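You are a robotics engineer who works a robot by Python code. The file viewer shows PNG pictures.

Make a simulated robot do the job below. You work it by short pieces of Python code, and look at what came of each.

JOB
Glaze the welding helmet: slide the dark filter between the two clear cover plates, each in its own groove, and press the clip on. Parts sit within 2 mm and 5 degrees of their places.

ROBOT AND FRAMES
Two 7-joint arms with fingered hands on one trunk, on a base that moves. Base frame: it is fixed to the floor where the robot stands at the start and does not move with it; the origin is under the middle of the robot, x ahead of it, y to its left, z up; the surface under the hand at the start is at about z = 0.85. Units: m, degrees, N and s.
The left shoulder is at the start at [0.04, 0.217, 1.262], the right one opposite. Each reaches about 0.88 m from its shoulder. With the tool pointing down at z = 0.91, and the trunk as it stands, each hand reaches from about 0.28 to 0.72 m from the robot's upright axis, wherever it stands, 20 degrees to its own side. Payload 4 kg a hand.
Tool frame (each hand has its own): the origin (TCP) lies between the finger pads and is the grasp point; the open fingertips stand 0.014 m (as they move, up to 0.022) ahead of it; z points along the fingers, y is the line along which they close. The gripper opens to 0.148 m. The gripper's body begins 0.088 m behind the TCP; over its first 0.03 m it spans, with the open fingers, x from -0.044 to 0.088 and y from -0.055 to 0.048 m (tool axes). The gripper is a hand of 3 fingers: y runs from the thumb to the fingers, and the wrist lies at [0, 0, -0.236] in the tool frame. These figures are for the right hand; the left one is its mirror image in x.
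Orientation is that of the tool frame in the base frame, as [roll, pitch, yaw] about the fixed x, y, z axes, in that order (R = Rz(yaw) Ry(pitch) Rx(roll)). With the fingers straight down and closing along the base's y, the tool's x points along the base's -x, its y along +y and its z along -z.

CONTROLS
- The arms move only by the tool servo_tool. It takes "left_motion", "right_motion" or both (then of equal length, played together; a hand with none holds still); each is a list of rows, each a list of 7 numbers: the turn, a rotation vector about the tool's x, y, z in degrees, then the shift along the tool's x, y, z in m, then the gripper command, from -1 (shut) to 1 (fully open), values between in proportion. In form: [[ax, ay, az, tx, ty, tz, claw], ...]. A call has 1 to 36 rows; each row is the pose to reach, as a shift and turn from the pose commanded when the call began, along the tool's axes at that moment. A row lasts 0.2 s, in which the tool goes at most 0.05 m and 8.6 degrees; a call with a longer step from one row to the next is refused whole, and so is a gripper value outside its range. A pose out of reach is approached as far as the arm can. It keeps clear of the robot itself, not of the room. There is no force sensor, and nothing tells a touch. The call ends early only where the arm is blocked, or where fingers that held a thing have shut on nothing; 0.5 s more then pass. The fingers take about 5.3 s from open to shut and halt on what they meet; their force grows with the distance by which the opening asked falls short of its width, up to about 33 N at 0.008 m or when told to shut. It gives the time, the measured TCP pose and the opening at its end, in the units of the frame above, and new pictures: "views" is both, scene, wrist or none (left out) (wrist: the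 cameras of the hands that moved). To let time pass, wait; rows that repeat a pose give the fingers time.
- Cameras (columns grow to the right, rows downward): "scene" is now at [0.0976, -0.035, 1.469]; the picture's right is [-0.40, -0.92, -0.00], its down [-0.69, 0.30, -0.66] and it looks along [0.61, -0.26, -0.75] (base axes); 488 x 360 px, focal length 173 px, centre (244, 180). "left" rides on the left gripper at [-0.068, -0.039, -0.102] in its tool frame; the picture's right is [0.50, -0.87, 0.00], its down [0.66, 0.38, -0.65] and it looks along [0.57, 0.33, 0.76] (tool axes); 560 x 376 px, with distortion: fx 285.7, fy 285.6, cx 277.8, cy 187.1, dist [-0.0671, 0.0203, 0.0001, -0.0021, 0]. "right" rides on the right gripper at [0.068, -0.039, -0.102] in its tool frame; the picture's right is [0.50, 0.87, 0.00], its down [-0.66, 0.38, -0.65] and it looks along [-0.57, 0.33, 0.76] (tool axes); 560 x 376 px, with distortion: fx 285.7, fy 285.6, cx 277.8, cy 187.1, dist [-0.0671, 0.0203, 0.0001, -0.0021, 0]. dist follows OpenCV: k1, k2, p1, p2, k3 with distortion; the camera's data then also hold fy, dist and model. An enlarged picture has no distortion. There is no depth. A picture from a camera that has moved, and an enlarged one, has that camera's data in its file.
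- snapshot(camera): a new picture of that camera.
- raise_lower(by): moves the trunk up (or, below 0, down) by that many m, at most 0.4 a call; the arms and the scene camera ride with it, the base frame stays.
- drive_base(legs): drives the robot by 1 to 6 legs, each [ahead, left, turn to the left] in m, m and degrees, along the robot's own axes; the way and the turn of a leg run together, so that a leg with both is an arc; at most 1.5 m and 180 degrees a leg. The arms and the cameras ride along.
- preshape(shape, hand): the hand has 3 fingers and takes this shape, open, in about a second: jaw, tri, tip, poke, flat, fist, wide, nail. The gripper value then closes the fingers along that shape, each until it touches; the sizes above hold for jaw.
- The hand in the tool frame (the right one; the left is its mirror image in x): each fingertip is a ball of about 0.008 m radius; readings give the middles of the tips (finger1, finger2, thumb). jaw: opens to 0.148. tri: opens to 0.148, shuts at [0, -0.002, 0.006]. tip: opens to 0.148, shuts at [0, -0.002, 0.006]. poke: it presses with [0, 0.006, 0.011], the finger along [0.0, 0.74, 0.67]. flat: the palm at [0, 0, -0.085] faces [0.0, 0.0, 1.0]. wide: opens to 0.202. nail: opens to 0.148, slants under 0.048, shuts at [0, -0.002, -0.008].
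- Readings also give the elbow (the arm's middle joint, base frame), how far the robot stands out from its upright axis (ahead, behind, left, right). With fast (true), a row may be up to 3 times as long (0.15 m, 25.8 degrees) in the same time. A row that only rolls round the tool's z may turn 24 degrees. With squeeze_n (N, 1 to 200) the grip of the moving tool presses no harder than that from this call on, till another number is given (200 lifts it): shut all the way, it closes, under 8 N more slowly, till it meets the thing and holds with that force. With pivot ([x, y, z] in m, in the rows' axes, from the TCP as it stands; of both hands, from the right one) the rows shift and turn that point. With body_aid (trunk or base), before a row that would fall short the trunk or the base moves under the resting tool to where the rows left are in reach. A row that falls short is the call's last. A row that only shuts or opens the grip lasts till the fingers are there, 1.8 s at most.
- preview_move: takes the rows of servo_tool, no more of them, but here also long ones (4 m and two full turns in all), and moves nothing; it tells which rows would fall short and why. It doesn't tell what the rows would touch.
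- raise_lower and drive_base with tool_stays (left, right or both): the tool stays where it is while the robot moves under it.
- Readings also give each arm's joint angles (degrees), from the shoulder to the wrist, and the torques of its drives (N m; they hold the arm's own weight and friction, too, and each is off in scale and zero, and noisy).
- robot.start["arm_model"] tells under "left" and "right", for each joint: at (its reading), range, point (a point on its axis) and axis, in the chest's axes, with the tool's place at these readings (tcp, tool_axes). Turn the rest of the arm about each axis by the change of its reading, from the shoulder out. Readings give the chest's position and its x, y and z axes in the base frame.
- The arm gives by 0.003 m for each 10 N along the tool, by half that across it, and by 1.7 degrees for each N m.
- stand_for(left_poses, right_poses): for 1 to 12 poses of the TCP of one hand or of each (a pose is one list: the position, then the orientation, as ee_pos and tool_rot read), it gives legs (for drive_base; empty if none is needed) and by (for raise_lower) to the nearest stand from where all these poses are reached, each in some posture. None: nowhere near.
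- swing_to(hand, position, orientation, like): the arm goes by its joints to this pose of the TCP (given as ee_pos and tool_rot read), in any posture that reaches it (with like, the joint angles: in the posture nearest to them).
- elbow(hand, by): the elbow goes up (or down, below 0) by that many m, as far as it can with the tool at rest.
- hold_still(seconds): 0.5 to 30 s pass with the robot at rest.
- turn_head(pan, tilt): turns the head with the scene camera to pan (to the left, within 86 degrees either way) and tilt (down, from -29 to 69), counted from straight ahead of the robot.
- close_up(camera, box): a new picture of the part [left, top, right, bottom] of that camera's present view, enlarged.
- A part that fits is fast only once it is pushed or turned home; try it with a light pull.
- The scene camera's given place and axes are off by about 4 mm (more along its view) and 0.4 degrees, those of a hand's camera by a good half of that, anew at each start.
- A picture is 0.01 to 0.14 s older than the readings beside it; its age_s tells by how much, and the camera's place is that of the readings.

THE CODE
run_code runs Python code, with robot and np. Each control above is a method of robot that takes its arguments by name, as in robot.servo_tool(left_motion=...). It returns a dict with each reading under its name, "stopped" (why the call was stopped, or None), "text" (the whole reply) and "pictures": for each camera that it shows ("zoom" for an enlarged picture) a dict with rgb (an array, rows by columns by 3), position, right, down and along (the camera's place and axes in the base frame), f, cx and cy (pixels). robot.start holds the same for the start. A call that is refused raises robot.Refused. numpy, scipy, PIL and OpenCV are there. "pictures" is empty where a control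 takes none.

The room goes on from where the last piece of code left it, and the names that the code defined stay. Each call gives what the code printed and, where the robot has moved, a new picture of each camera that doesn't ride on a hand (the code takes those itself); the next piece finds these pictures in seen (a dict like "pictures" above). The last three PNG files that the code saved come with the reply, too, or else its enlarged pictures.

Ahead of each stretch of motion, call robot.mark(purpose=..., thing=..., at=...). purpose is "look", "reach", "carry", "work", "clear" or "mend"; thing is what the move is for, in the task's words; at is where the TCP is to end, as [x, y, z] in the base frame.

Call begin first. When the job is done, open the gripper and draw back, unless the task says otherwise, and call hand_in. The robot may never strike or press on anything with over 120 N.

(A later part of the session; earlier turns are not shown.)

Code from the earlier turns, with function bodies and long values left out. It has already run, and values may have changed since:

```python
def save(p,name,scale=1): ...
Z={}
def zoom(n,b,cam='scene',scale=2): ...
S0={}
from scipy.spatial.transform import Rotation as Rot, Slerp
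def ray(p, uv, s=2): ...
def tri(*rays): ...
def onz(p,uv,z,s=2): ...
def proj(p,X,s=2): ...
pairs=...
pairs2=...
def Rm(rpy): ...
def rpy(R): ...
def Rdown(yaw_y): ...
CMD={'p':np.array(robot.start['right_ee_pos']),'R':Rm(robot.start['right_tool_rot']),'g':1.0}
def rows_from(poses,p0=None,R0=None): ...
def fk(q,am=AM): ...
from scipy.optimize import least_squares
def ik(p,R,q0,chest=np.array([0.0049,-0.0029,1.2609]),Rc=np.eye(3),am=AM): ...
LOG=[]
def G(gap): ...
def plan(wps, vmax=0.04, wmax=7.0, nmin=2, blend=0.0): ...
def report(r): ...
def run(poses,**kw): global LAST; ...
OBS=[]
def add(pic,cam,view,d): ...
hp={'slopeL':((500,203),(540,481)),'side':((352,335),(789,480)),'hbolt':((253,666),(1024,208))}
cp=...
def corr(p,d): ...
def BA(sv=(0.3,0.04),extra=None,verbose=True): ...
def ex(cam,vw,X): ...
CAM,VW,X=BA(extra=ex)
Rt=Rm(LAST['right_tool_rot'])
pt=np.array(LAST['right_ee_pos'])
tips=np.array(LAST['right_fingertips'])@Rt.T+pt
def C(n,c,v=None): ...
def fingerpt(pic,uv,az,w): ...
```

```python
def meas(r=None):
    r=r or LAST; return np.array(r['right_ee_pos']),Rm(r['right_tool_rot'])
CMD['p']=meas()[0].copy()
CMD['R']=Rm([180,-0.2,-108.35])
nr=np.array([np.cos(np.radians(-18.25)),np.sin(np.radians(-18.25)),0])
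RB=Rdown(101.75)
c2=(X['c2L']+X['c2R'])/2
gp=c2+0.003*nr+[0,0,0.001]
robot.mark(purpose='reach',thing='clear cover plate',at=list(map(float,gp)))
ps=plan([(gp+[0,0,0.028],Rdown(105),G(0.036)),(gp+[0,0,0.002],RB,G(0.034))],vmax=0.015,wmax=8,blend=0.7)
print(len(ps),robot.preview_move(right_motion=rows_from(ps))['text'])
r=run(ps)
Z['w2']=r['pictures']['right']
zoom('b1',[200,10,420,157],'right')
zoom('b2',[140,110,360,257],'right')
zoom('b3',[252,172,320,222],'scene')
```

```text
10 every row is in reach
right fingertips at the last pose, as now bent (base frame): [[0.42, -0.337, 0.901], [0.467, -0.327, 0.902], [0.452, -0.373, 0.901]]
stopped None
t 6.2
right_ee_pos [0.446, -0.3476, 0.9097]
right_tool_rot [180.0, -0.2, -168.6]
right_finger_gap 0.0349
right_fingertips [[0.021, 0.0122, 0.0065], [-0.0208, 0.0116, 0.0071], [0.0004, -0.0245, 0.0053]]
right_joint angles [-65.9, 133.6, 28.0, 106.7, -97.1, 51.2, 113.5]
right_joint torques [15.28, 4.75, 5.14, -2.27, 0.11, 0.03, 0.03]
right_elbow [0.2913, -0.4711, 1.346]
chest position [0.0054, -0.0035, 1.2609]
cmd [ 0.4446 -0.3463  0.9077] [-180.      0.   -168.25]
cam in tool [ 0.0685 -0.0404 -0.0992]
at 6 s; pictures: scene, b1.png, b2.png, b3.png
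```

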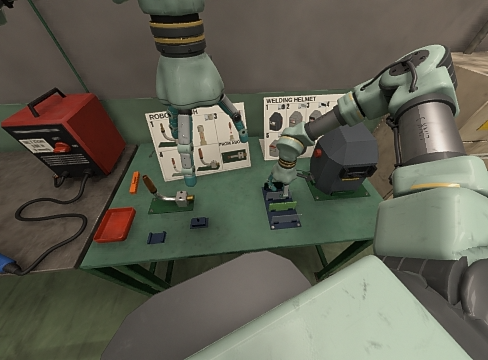

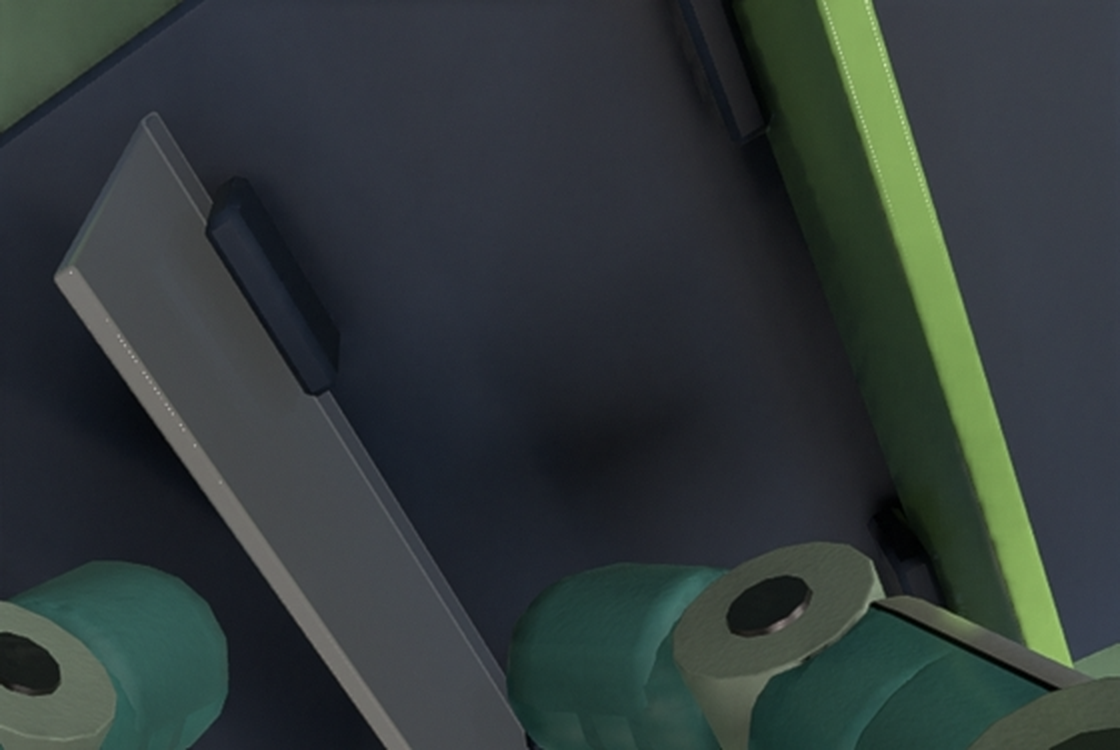

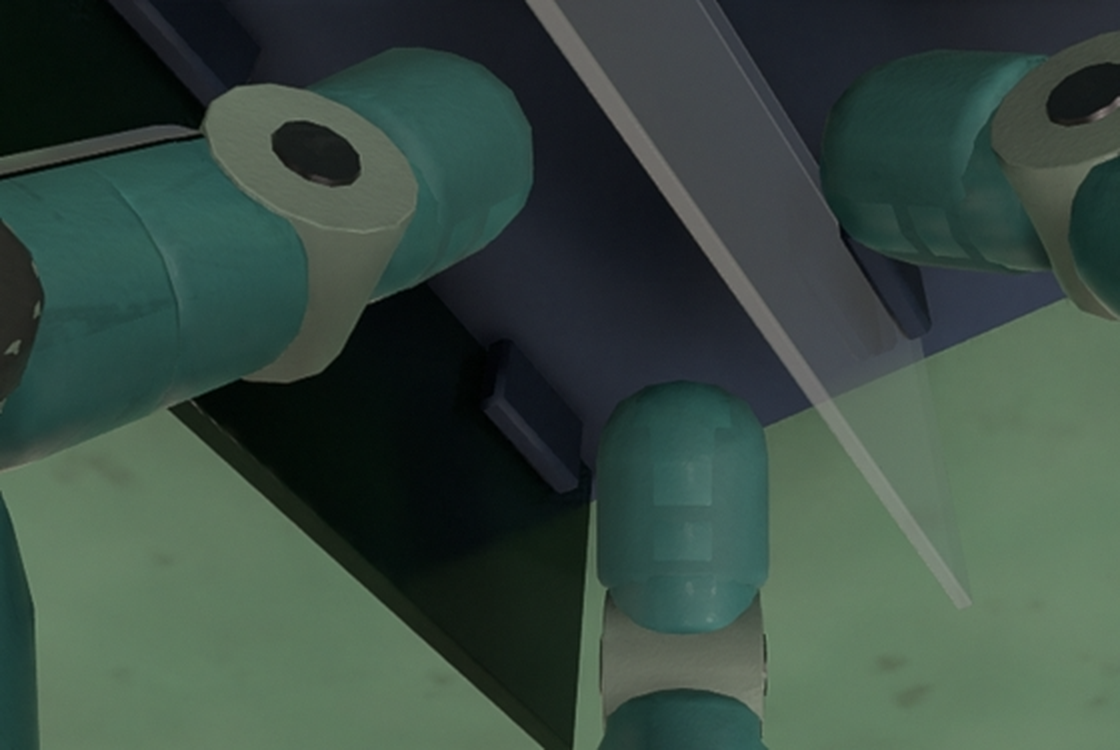

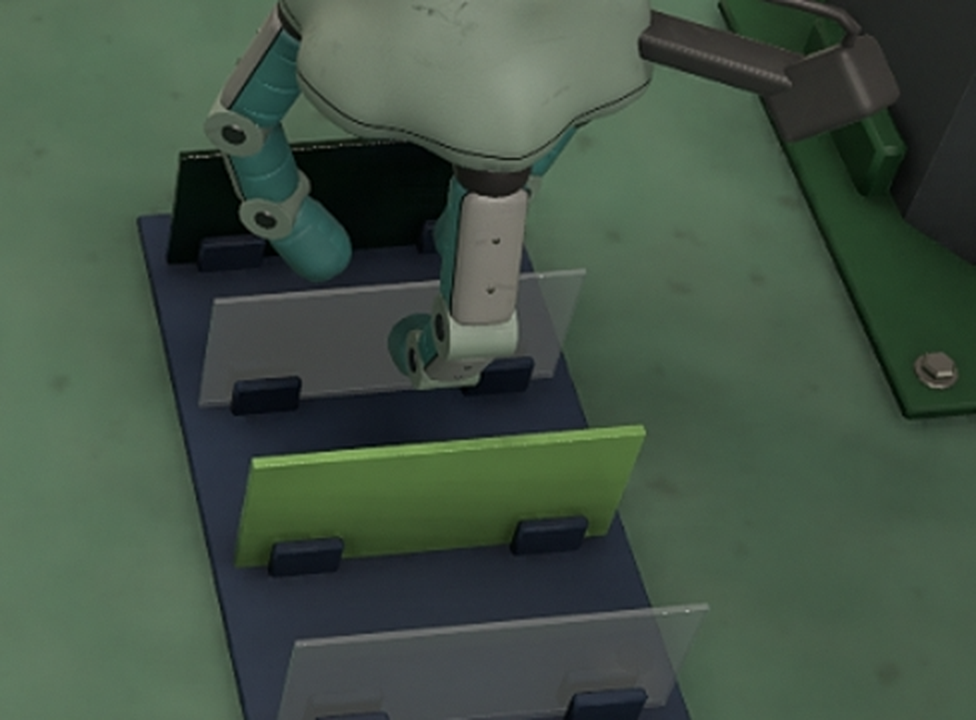

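```python
add('b1','r','r2',{'c2R':(64,273),'c2Rb':(150,116)})
add('b2','r','r2',{'c2L':(964,606)})
add('b3','s','s2',{'c2L':(214,300),'c2R':(585,271),'gL':(253,461),'gR':(644,428),'dL':(180,155),'hbolt':(937,368),'baseFL':(138,217),'c2Lb':(200,405),'c2Rb':(553,377),'c1L':(296,643),'c1R':(709,606)})
CAM,VW,X=BA(extra=ex,sv=(0.5,0.08))
def CM(p):
    Cc=np.stack([p['right'],p['down'],p['along']],1);U,_,Vt=np.linalg.svd(Cc);return U@Vt
recs=[(robot.start,S0['right'])]+[(r,r['pictures']['right']) for _,r in LOG]
for r,c in recs:
    p,R=meas(r);Rc=np.array(r['chest axes']).T
    pf,Rf,_=fk(r['right_joint angles']);pf=Rc@pf+r['chest position'];Rf=Rc@Rf
    print('ee',R.T@(c['position']-p)*1000,rpy(R.T@CM(c)),' fk',Rf.T@(c['position']-pf)*1000,rpy(Rf.T@CM(c)))
Rt=meas()[1];cb=C('b2','r','r2')
tipsT=np.array(LAST['right_fingertips'])
rs=[(t,-Rt.T@ray(cb,uv)[1]) for t,uv in zip(tipsT,[(930,157),(683,466),(421,159)])]
print('cam from tips',tri(*rs),'cam from ee',Rt.T@(cb['position']-meas()[0]))
save(Z['w2'],'w2.png',2)
```

```text
rms 0.5681186474541178
{'s': array([ 3.6096,  1.235 ,  6.0623,  0.5008, -0.0573,  0.4943]), 'r': array([ 0.8576, -0.5375, -3.2596,  0.0347,  0.0539,  0.1851])} [1.904  2.1874 2.3889 0.133  0.1583 0.1703 0.7806 1.6688 2.0304 0.0984 0.1323 0.1779]
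{'r0': array([-0.2157, -0.2381, -0.2122, -0.0255, -0.0503, -0.0272]), 'r1': array([-0.0924, -0.54  ,  0.3539,  0.0823,  0.0164,  0.0199]), 'r2': array([ 0.3691,  0.9256, -0.21  , -0.0462,  0.0382,  0.0251]), 's0': array([-0.0174, -0.0372, -0.0957,  0.0047,  0.0005,  0.0169]), 's1': array([-0.0057,  0.029 ,  0.0264,  0.0039, -0.0065, -0.0315]), 's2': array([0.0747, 0.0272, 0.107 , 0.0084, 0.0038, 0.0315])}
baseFL [ 0.5319 -0.3136  0.851 ] [1.  0.9 2.8]
baseNL [ 0.3326 -0.2476  0.8518] [0.8 0.8 2.7]
baseNR [ 0.2951 -0.3608  0.8522] [0.8 0.8 2.7]
boltL [ 0.3377 -0.2594  0.8543] [0.8 0.8 2.7]
boltR [ 0.3062 -0.3543  0.8544] [0.8 0.8 2.7]
c1L [ 0.3539 -0.261   0.9039] [0.8 0.8 2.6]
c1R [ 0.3199 -0.3629  0.9039] [0.8 0.8 2.6]
c2L [ 0.4586 -0.2954  0.9037] [0.8 0.8 2.6]
c2Lb [ 0.4428 -0.2843  0.8796] [ 96.2  68.8 164. ]
c2R [ 0.4246 -0.3977  0.9037] [0.8 0.7 2.6]
c2Rb [ 0.4246 -0.3978  0.8524] [0.8 0.8 2.7]
clFL [0.8584 0.2164 0.8657] [2.7 2.4 2.9]
clFR [0.8552 0.1961 0.8653] [2.7 2.3 2.9]
clNL [0.7334 0.2358 0.8655] [2.5 2.1 2.9]
clNR [0.7301 0.2152 0.8649] [2.4 2.1 2.9]
clNRb [0.7293 0.2149 0.8482] [2.4 2.  2.9]
dL [ 0.511  -0.3129  0.9037] [0.9 0.9 2.6]
dR [ 0.4771 -0.4147  0.9038] [0.9 0.9 2.6]
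gL [ 0.4063 -0.2784  0.9039] [0.8 0.7 2.6]
gR [ 0.3723 -0.3804  0.904 ] [0.7 0.7 2.6]
hbolt [ 0.378  -0.5028  0.8558] [1.  0.9 2.7]
helmcorner [ 0.3742 -0.5498  1.0304] [1.  0.8 2.6]
rib0 [ 0.3684 -0.5626  1.0206] [1.1 0.9 2.6]
rib1 [ 0.3636 -0.5612  1.0203] [1.1 0.9 2.6]
rib2 [ 0.3576 -0.5591  1.0203] [1.  0.8 2.6]
rib3 [ 0.3525 -0.5575  1.02  ] [1.  0.8 2.6]
side [ 0.4273 -0.5314  1.0314] [1.1 0.9 2.7]
slopeL [ 0.4188 -0.5751  1.095 ] [1.2 1.  2.7]
wall back [ 0.3709 -0.5565  1.0202] [1.  0.8 2.6]
wall front [ 0.3548 -0.551   1.0207] [1.  0.8 2.6]
ee [  70.4308  -39.3684 -101.638 ] [-40.8135   0.0148  59.9595]  fk [ 65.96   -41.8577 -99.6872] [-40.6814   0.2004  59.9566]
ee [  69.2791  -39.588  -101.5386] [-40.9104  -0.0706  60.0915]  fk [ 70.6657 -42.2696 -99.0233] [-40.9654   0.2103  59.9153]
ee [ 68.4821 -40.4301 -99.1616] [-40.8149   0.0135  59.8986]  fk [ 65.6673 -42.234  -97.9943] [-40.7056   0.1503  59.8665]
cam from tips (array([ 0.0657, -0.0362, -0.0963]), [0.23, 0.37, 0.17]) cam from ee [ 0.0708 -0.0404 -0.102 ]
at 6 s; pictures: w2.png
```

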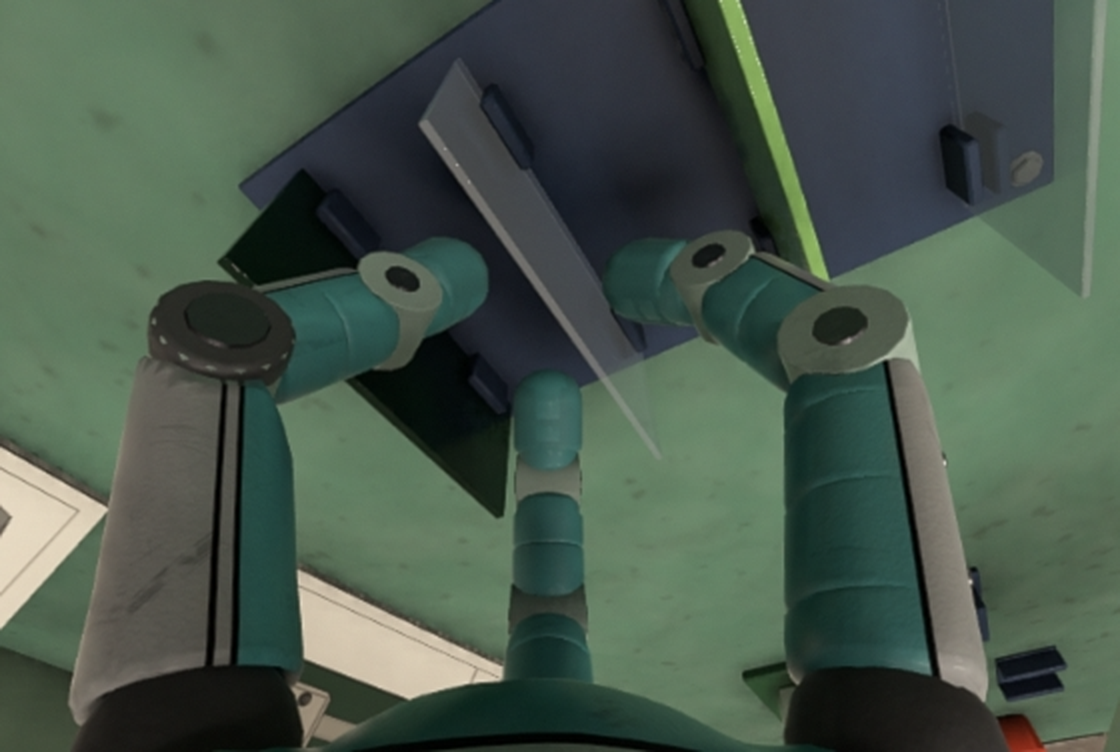

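```python
Mnom=Rm([-40.83,0,60.0])
MC=Mnom@Rot.from_rotvec(np.radians(CAM['r'][3:])).as_matrix()
mc=np.array([0.0705,-0.0391,-0.1037])
def tool_from_cam(c):
    R=CM(c)@MC.T; return c['position']-R@mc,R
def intool(p):
    q=dict(p);q.update(position=mc.copy(),right=MC[:,0],down=MC[:,1],along=MC[:,2]);return q
pa,Ra=tool_from_cam(cb);print(pa,rpy(Ra))
c2=(X['c2L']+X['c2R'])/2;print(np.degrees(np.arctan2(*(X['c2L']-X['c2R'])[[1,0]]))-90)
gp=c2+0.003*nr+[0,0,0.001]
d=gp-pa;print(d)
CMD['p']=pa.copy()
ps=[(pa+d*0.6,RB,G(0.028)),(gp,RB,G(0.022)),(gp,RB,-1.0),(gp,RB,-1.0)]
r=run(ps,squeeze_n=12)
zoom('c1',[200,10,420,157],'right')
zoom('c2',[140,110,360,257],'right')
zoom('c3',[252,172,320,222],'scene')
```

```text
[ 0.4458 -0.3487  0.9081] [ 179.9331   -0.2024 -168.4928]
-18.39333497906074
[-0.0014  0.0012 -0.0034]
stopped None
t 8.7
right_ee_pos [0.4451, -0.346, 0.9041]
right_tool_rot [179.9, -0.2, -168.5]
right_finger_gap 0.0
right_fingertips [[0.0073, 0.005, 0.0059], [-0.0062, 0.0026, 0.0055], [0.0003, -0.0067, 0.0063]]
right_joint angles [-66.0, 134.4, 26.9, 106.9, -96.7, 49.5, 114.5]
right_joint torques [14.71, 4.87, 5.17, -2.11, -0.03, 0.04, 0.01]
right_elbow [0.294, -0.469, 1.3432]
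chest position [0.0053, -0.0037, 1.2608]
cmd [ 0.4444 -0.3475  0.9047] [-180.      0.   -168.25]
cam in tool [ 0.0692 -0.0392 -0.1019]
at 9 s; pictures: scene, c1.png, c2.png, c3.png
```

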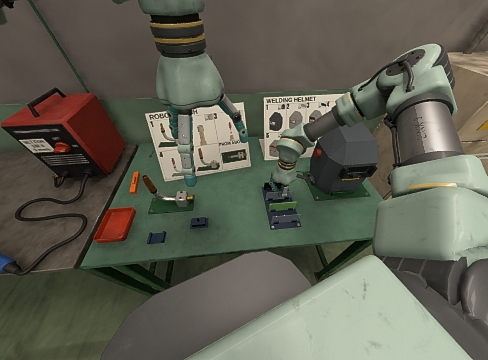

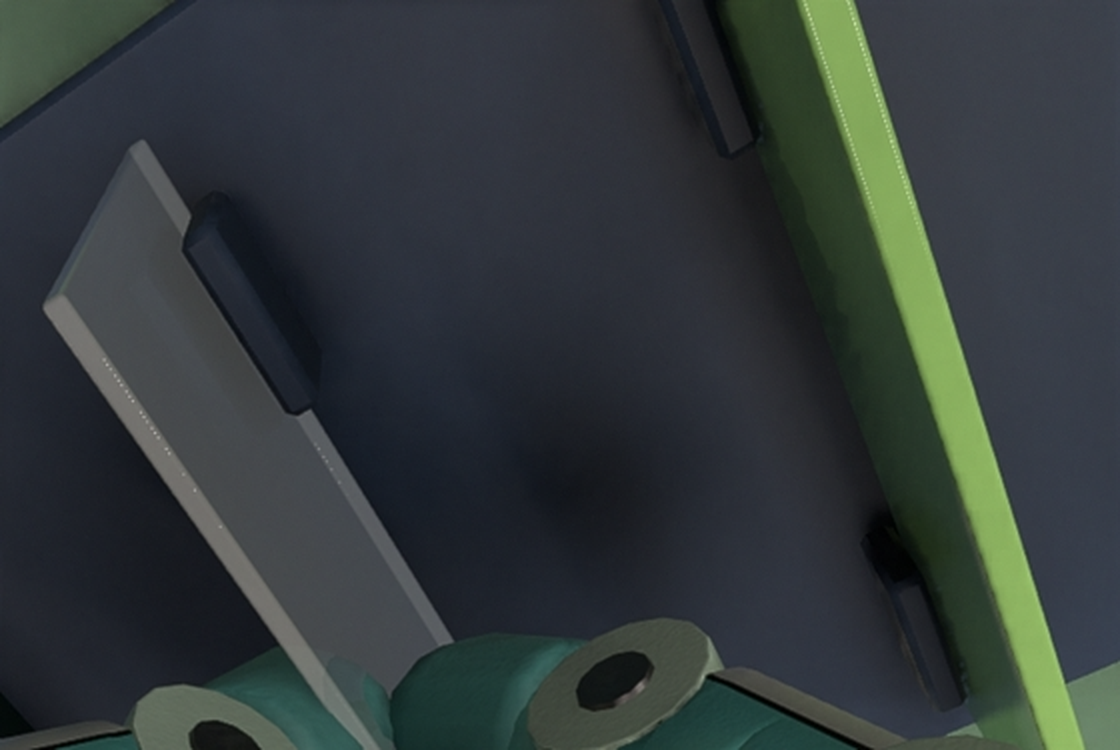

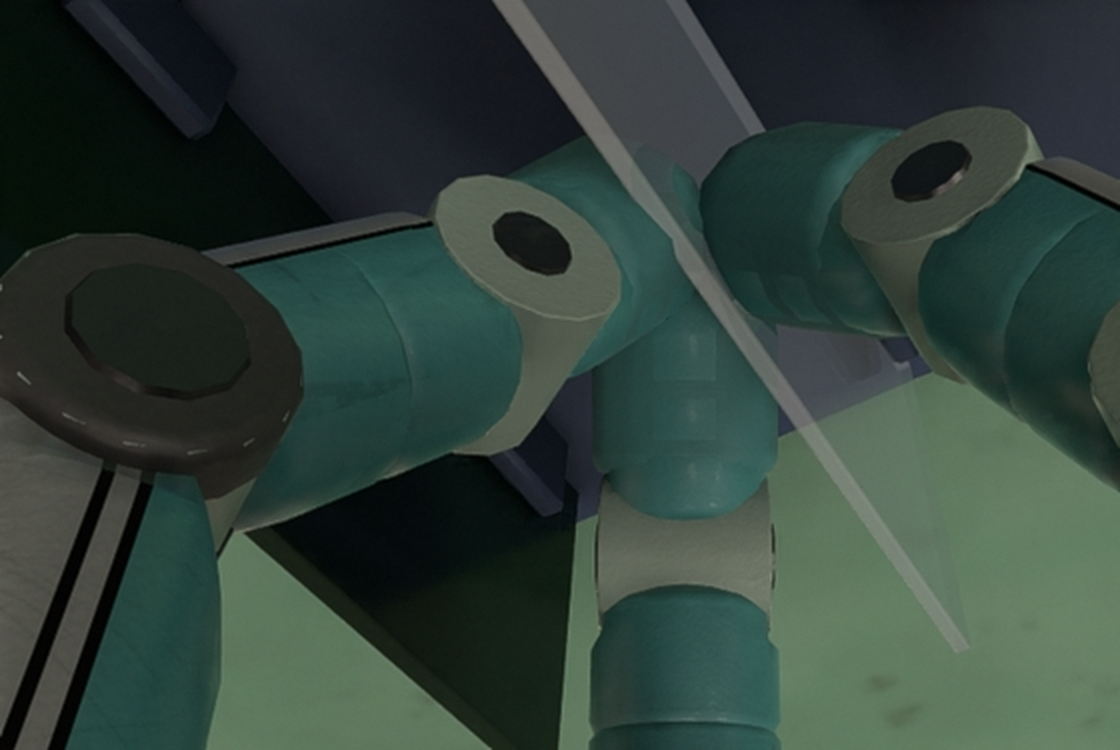

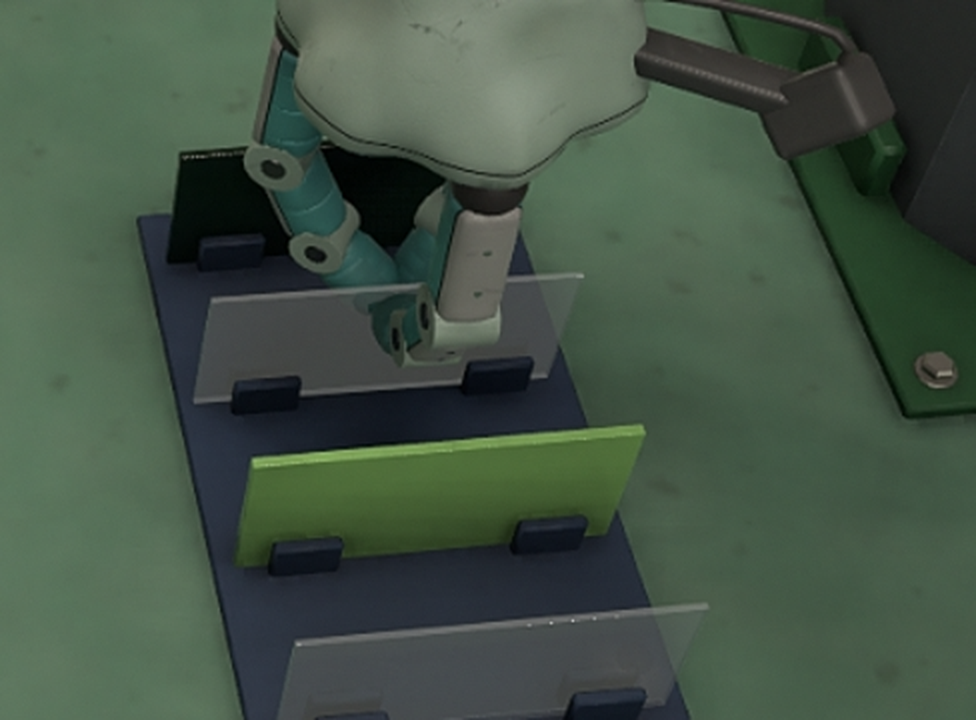

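```python
robot.mark(purpose='carry',thing='clear cover plate',at=[0.352,-0.611,1.063])
ps=[(gp+[0,0,h],RB,-1.0) for h in (0.004,0.010,0.018,0.030,0.045,0.058,0.065)]
r=run(ps)
zoom('d1',[200,10,420,157],'right')
zoom('d2',[140,110,360,257],'right')
zoom('d3',[256,166,316,210],'scene')
```

```text
stopped None
t 10.5
right_ee_pos [0.4445, -0.3466, 0.9662]
right_tool_rot [180.0, -0.1, -168.5]
right_finger_gap 0.0
right_fingertips [[0.0073, 0.005, 0.0059], [-0.0062, 0.0026, 0.0055], [0.0003, -0.0067, 0.0063]]
right_joint angles [-55.6, 133.2, 25.7, 110.2, -92.1, 56.4, 108.6]
right_joint torques [14.62, 5.77, 5.83, -3.03, 0.13, 0.18, -0.08]
right_elbow [0.2707, -0.4735, 1.3853]
chest position [0.0049, -0.0036, 1.2608]
cmd [ 0.4444 -0.3475  0.9697] [-180.      0.   -168.25]
cam in tool [ 0.0695 -0.0387 -0.1037]
at 11 s; pictures: scene, d1.png, d2.png, d3.png
```

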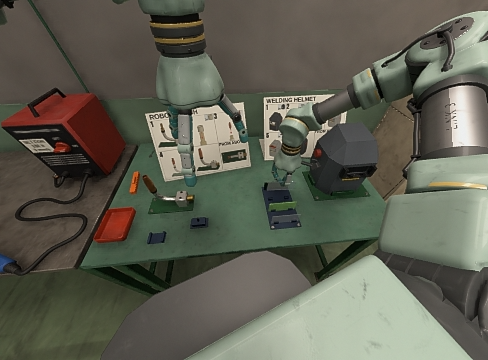

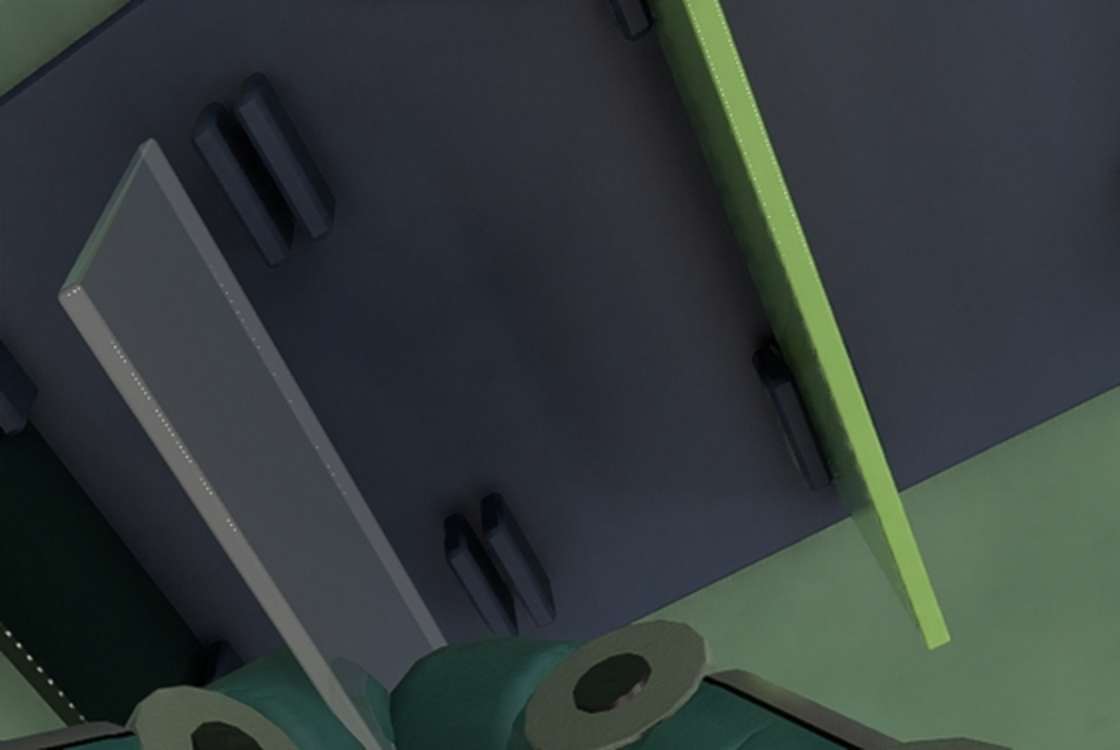

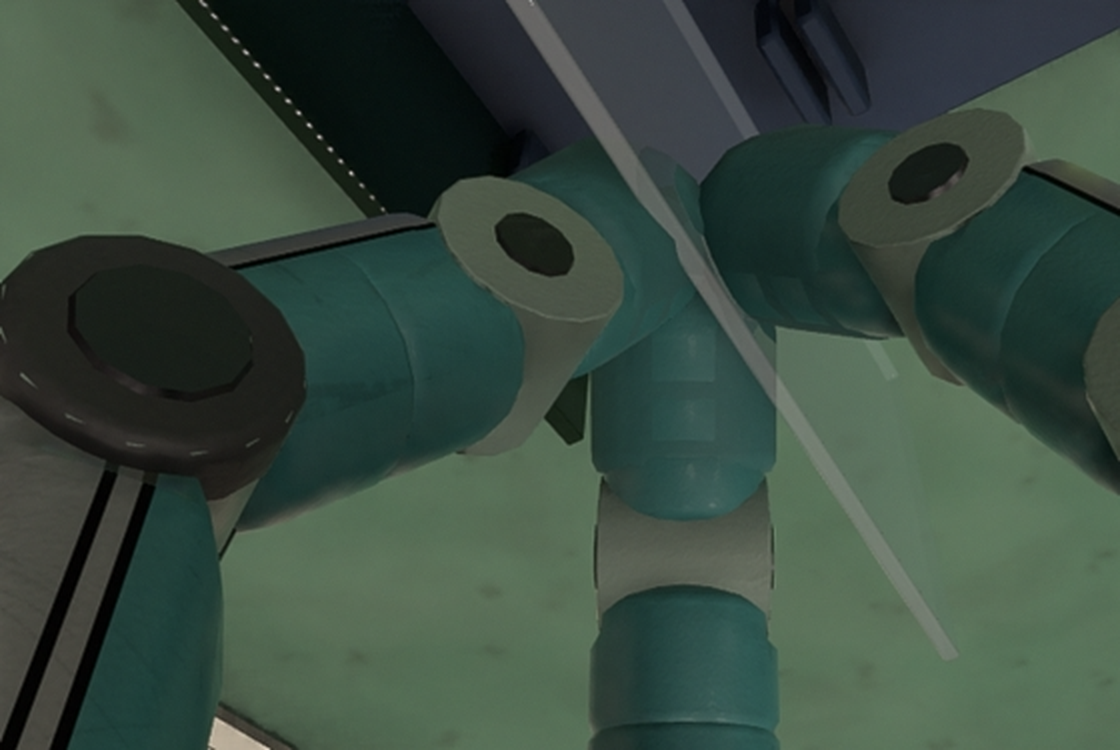

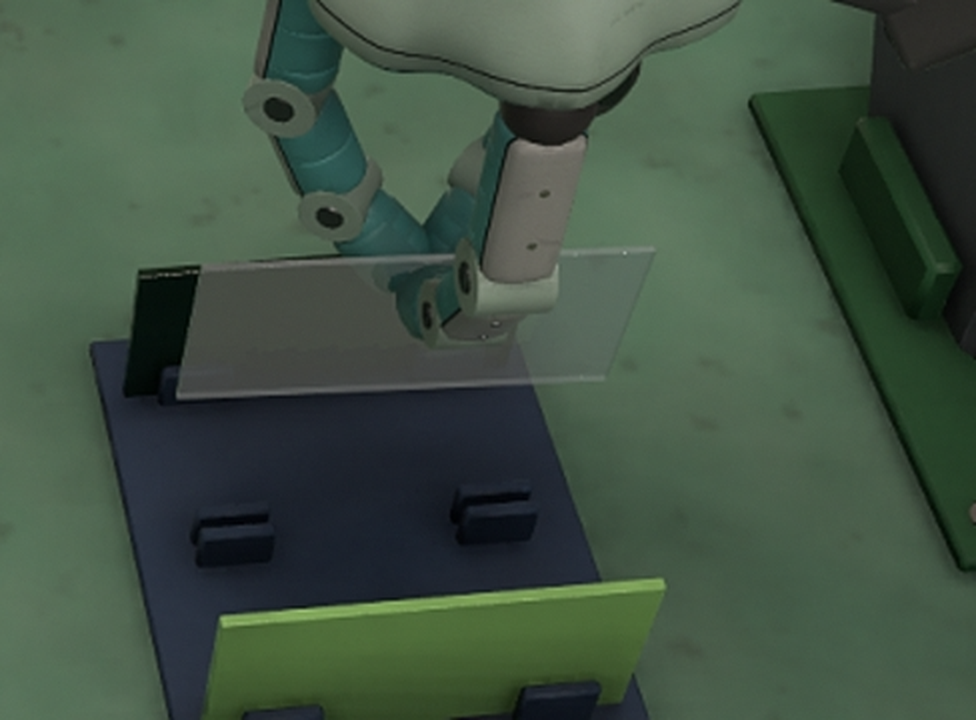

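```python
W,H=0.108,0.051
# object frames: x toward the helmet, y to the left, z up; plate origin at the middle of its bottom edge
PC={'TL':[0,W/2,H],'TR':[0,-W/2,H],'BL':[0,W/2,0],'BR':[0,-W/2,0]}
def Rz(a): return Rot.from_euler('z',a,degrees=True).as_matrix()
Rtp0=Rdown(120).T  # nominal plate axes in tool frame
def fit_obj(obs,PCs,R0,t0,verbose=True):
    def f(x):
        R=R0@Rot.from_rotvec(np.radians(x[3:])).as_matrix();t=t0+R0@x[:3]/1000
        return np.concatenate([proj(c,R@np.array(PCs[k])+t)[0]-uv for c,k,uv in obs])
    s=least_squares(f,np.zeros(6));x=s.x
    if verbose: print('x',x.round(2),'sd',np.sqrt(np.diag(np.linalg.inv(s.jac.T@s.jac))).round(2),'res',s.fun.round(1))
    return t0+R0@x[:3]/1000,R0@Rot.from_rotvec(np.radians(x[3:])).as_matrix()
t0p=np.array([0,0,H])
def ob(n,d): return [(intool(Z[n]),k,np.array(uv,float)) for k,uv in d.items()]
print('before');fit_obj(ob('b1',{'TR':(64,273),'BR':(150,116)})+ob('b2',{'TL':(964,606)}),PC,Rtp0,t0p)
print('gripped');fit_obj(ob('c1',{'TR':(54,301),'BR':(138,143)})+ob('c2',{'TL':(963,651),'BL':(906,371)}),PC,Rtp0,t0p)
print('lifted');tp,Rtp=fit_obj(ob('d1',{'TR':(70,291),'BR':(149,142)})+ob('d2',{'TL':(953,658),'BL':(894,378)}),PC,Rtp0,t0p)
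pa,Ra=tool_from_cam(C('d1','r'));print(pa,rpy(Ra),tool_from_cam(C('c1','r'))[0])
print('world',pa+Ra@tp,rpy(Ra@Rtp))
cs=C('d3','s')
print(proj(cs,np.array([pa+Ra@(tp+Rtp@np.array(v)) for v in PC.values()])))
tw,Rw=fit_obj([(cs,k,np.array(uv,float)) for k,uv in {'TL':(202,267),'TR':(655,249),'BL':(177,397),'BR':(605,379)}.items()],PC,Ra@Rtp,pa+Ra@tp)
cf=C('frame','s','s0')
fr={k:onz(cf,uv,1.0203) for k,uv in dict(L0=(220,247),L1=(234,268),L2=(251,293),L3=(265,314),R0=(758,208),R1=(773,228),R2=(794,252),R3=(811,271)).items()}
for i in range(4):
    d=fr[f'L{i}']-fr[f'R{i}'];print(i,(fr[f'L{i}']+fr[f'R{i}'])/2,np.linalg.norm(d),np.degrees(np.arctan2(d[1],d[0]))-90)
```

```text
before
x [-4.45  0.67 -4.49 -0.1  -0.23  0.04] sd [0.13 0.11 0.2  0.11 0.15 0.08] res [ 0.  0. -0. -0.  0.  0.]
gripped
x [-2.65  1.66  0.93  0.57 -1.5  -0.45] sd [0.09 0.1  0.18 0.1  0.12 0.06] res [-0.5 -0.6  0.9  1.2  0.8  1.7 -1.3 -2.6]
lifted
x [-2.15  2.07  0.84  0.94 -1.99 -1.88] sd [0.09 0.1  0.18 0.1  0.12 0.06] res [ 0.1 -0.4 -0.1  0.7 -0.1  1.   0.  -1.4]
[ 0.4426 -0.3468  0.9682] [ 179.8338   -0.2709 -168.5137] [ 0.4438 -0.3466  0.9045]
world [ 0.441  -0.344   0.9181] [  0.9714  -1.6613 -20.4109]
[[198.3715 267.793 ]
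 [654.7214 249.9857]
 [173.7591 399.4361]
 [604.8746 381.6381]]
x [ 3.21 -1.63 -3.31  0.05 -0.3   0.1 ] sd [1.04 0.52 1.36 0.26 0.35 0.25] res [ 0.  0. -0.  0. -0. -0.  0. -0.]
0 [ 0.3522 -0.6121  1.0203] 0.10354477990274151 -18.546742608645232
1 [ 0.3471 -0.6102  1.0203] 0.10327365352700646 -18.445214470520014
2 [ 0.341  -0.6081  1.0203] 0.10343314800029882 -18.382521127380826
3 [ 0.3361 -0.6064  1.0203] 0.10368109320726804 -18.17072959032589
at 11 s; pictures: none, as the robot has not moved
```

```python
def sync(w=1.0):
    pa,Ra=tool_from_cam(corr(LAST['pictures']['right'],CAM['r']))
    print('cam-pose minus cmd',(pa-CMD['p'])*1000,Rot.from_matrix(Ra@CMD['R'].T).as_rotvec(degrees=True))
    CMD['p']=CMD['p']+w*(pa-CMD['p']);CMD['R']=Rot.from_rotvec(w*Rot.from_matrix(Ra@CMD['R'].T).as_rotvec()).as_matrix()@CMD['R']
    return pa,Ra
sync(0.7)
RF=Rz(-18.3);g1=np.array([0.3497,-0.6112,1.0203])
def tool_for(pw,Rw): 
    R=Rw@Rtp.T;return pw-R@tp,R
pe,Re=tool_for(g1+RF@[-0.001,0,0.015],RF)
ps=plan([(pe+RF@[-0.02,0.20,0.02],Re,-1.0),(pe+RF@[-0.012,0.03,0.015],Re,-1.0),(pe,Re,-1.0)],vmax=0.035,blend=1.2)
print(len(ps),robot.preview_move(right_motion=rows_from(ps))['text'])
r=run(ps);sync(0)
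zoom('e1',[190,0,290,67],'right')
zoom('e2',[190,10,400,250],'right')
zoom('e3',[332,140,392,184],'scene')
```

```text
cam-pose minus cmd [-1.8278  0.7124 -1.5129] [ 0.1083  0.2988 -0.2641]
12 every row is in reach
right fingertips at the last pose, as now bent (base frame): [[0.344, -0.608, 1.079], [0.358, -0.607, 1.08], [0.354, -0.617, 1.079]]
stopped None
t 13.5
right_ee_pos [0.3518, -0.6128, 1.0849]
right_tool_rot [179.6, -1.8, -166.2]
right_finger_gap 0.0009
right_fingertips [[0.007, 0.0049, 0.0044], [-0.007, 0.0051, 0.0052], [-0.0005, -0.0073, 0.0066]]
right_joint angles [-8.5, 113.7, -10.9, 88.4, -90.9, 87.9, 44.5]
right_joint torques [7.9, 17.28, 6.36, -3.67, -0.06, -0.01, 0.05]
right_elbow [0.0918, -0.5536, 1.3969]
chest position [0.004, -0.004, 1.2613]
cmd [ 0.3521 -0.6132  1.0854] [ 179.7808   -2.1945 -166.4158]
cam in tool [ 0.0697 -0.0384 -0.1017]
cam-pose minus cmd [-2.0612  0.1742 -0.2536] [ 0.282  -0.3505  0.1698]
at 14 s; pictures: scene, e1.png, e2.png, e3.png
```

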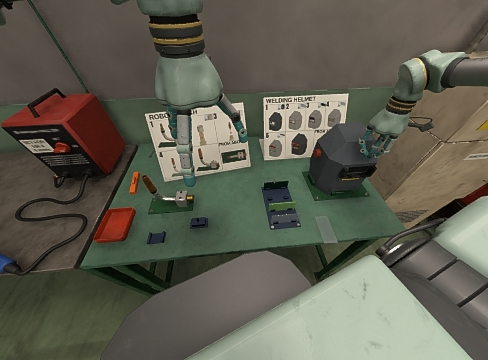

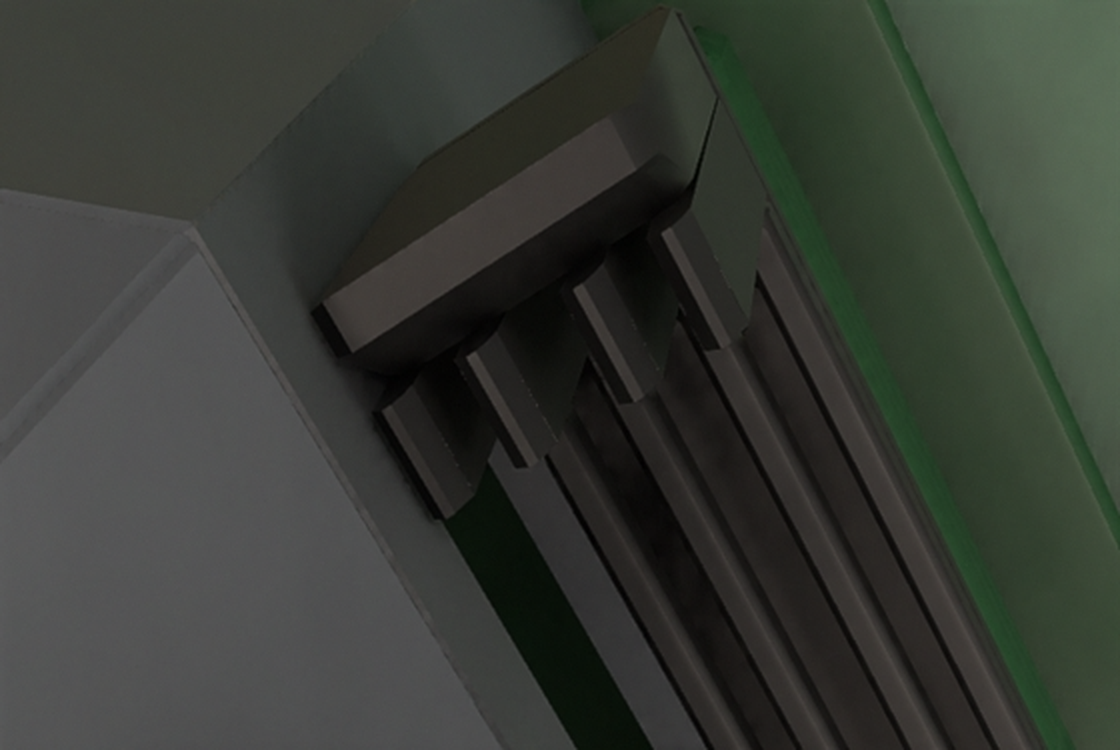

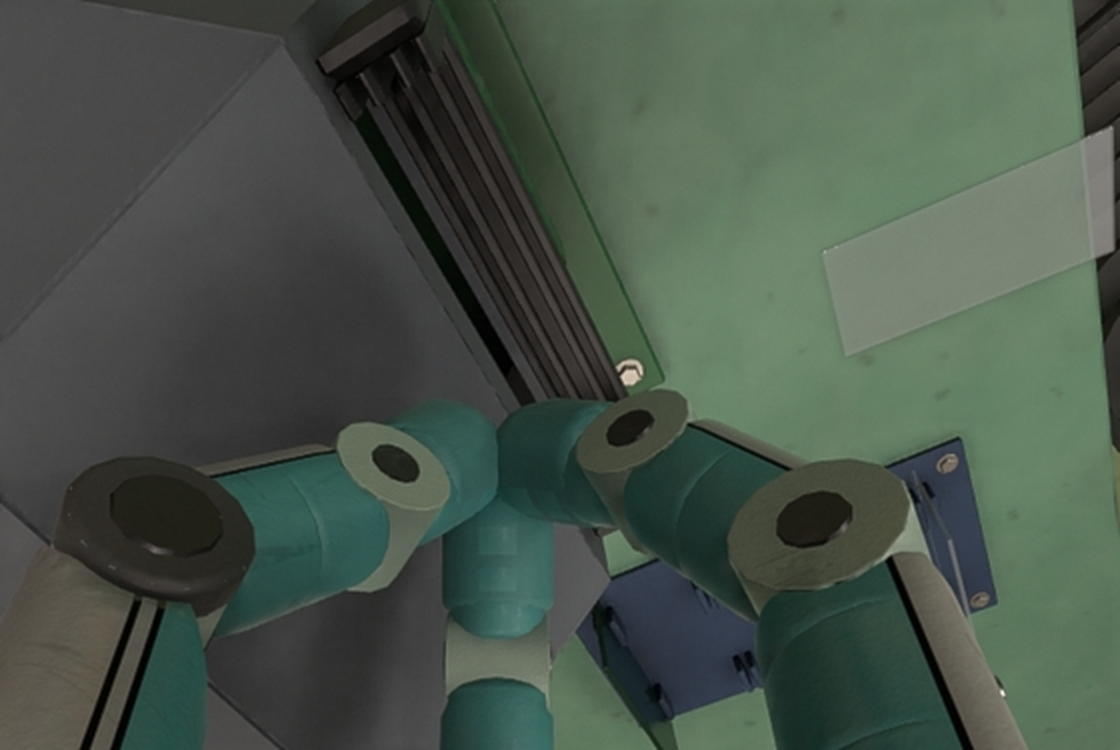

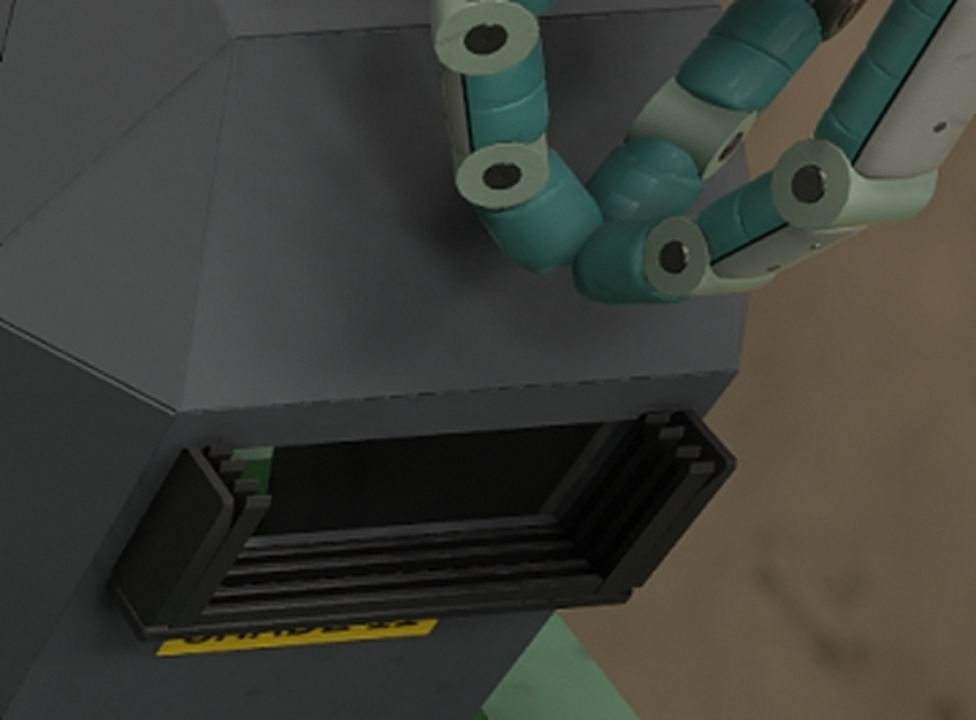

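```python
zoom('e4',[140,110,360,257],'right')
zoom('e5',[370,30,520,130],'right')
zoom('e6',[300,208,356,250],'scene')
print(LAST['text'])
```

```text
t: 13.5
left_ee_pos: [0.3775, -0.0723, 1.2624]
left_tool_rot: [-180.0, 0.0, -180.0]
left_finger_gap: 0.1477
left_shape: jaw
left_fingertips: [[-0.0711, 0.0408, 0.0061], [0.0707, 0.0415, 0.0065], [0.0002, -0.0825, 0.0051]]
left_joint angles: [120.9, 3.0, -83.8, 90.8, -99.0, 118.7, -38.7]
left_joint torques: [16.52, 2.59, 5.21, -3.51, -0.1, 0.06, 0.04]
left_elbow: [0.3512, 0.2069, 1.451]
right_ee_pos: [0.3518, -0.6128, 1.0849]
right_tool_rot: [179.6, -1.8, -166.2]
right_finger_gap: 0.0009
right_shape: jaw
right_fingertips: [[0.007, 0.0049, 0.0044], [-0.007, 0.0051, 0.0052], [-0.0005, -0.0073, 0.0066]]
right_joint angles: [-8.5, 113.7, -10.9, 88.4, -90.9, 87.9, 44.5]
right_joint torques: [7.9, 17.28, 6.36, -3.67, -0.06, -0.01, 0.05]
right_elbow: [0.0918, -0.5536, 1.3969]
right joints allow a turn about the tool's z of: [130.0, -210.0]
trunk travel left (down, up): [-0.432, 0.074]
robot x, y, heading: [0.0004, -0.0046, -0.2]
stands out: [0.472, 0.276, 0.276, 0.69]
chest position: [0.004, -0.004, 1.2613]
chest axes: [[1.0, 0.0, -0.0036], [0.0, 1.0, 0.0026], [0.0036, -0.0026, 1.0]]
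head pan, tilt: [-23.5, 48.3]
at 14 s; pictures: e4.png, e5.png, e6.png
```

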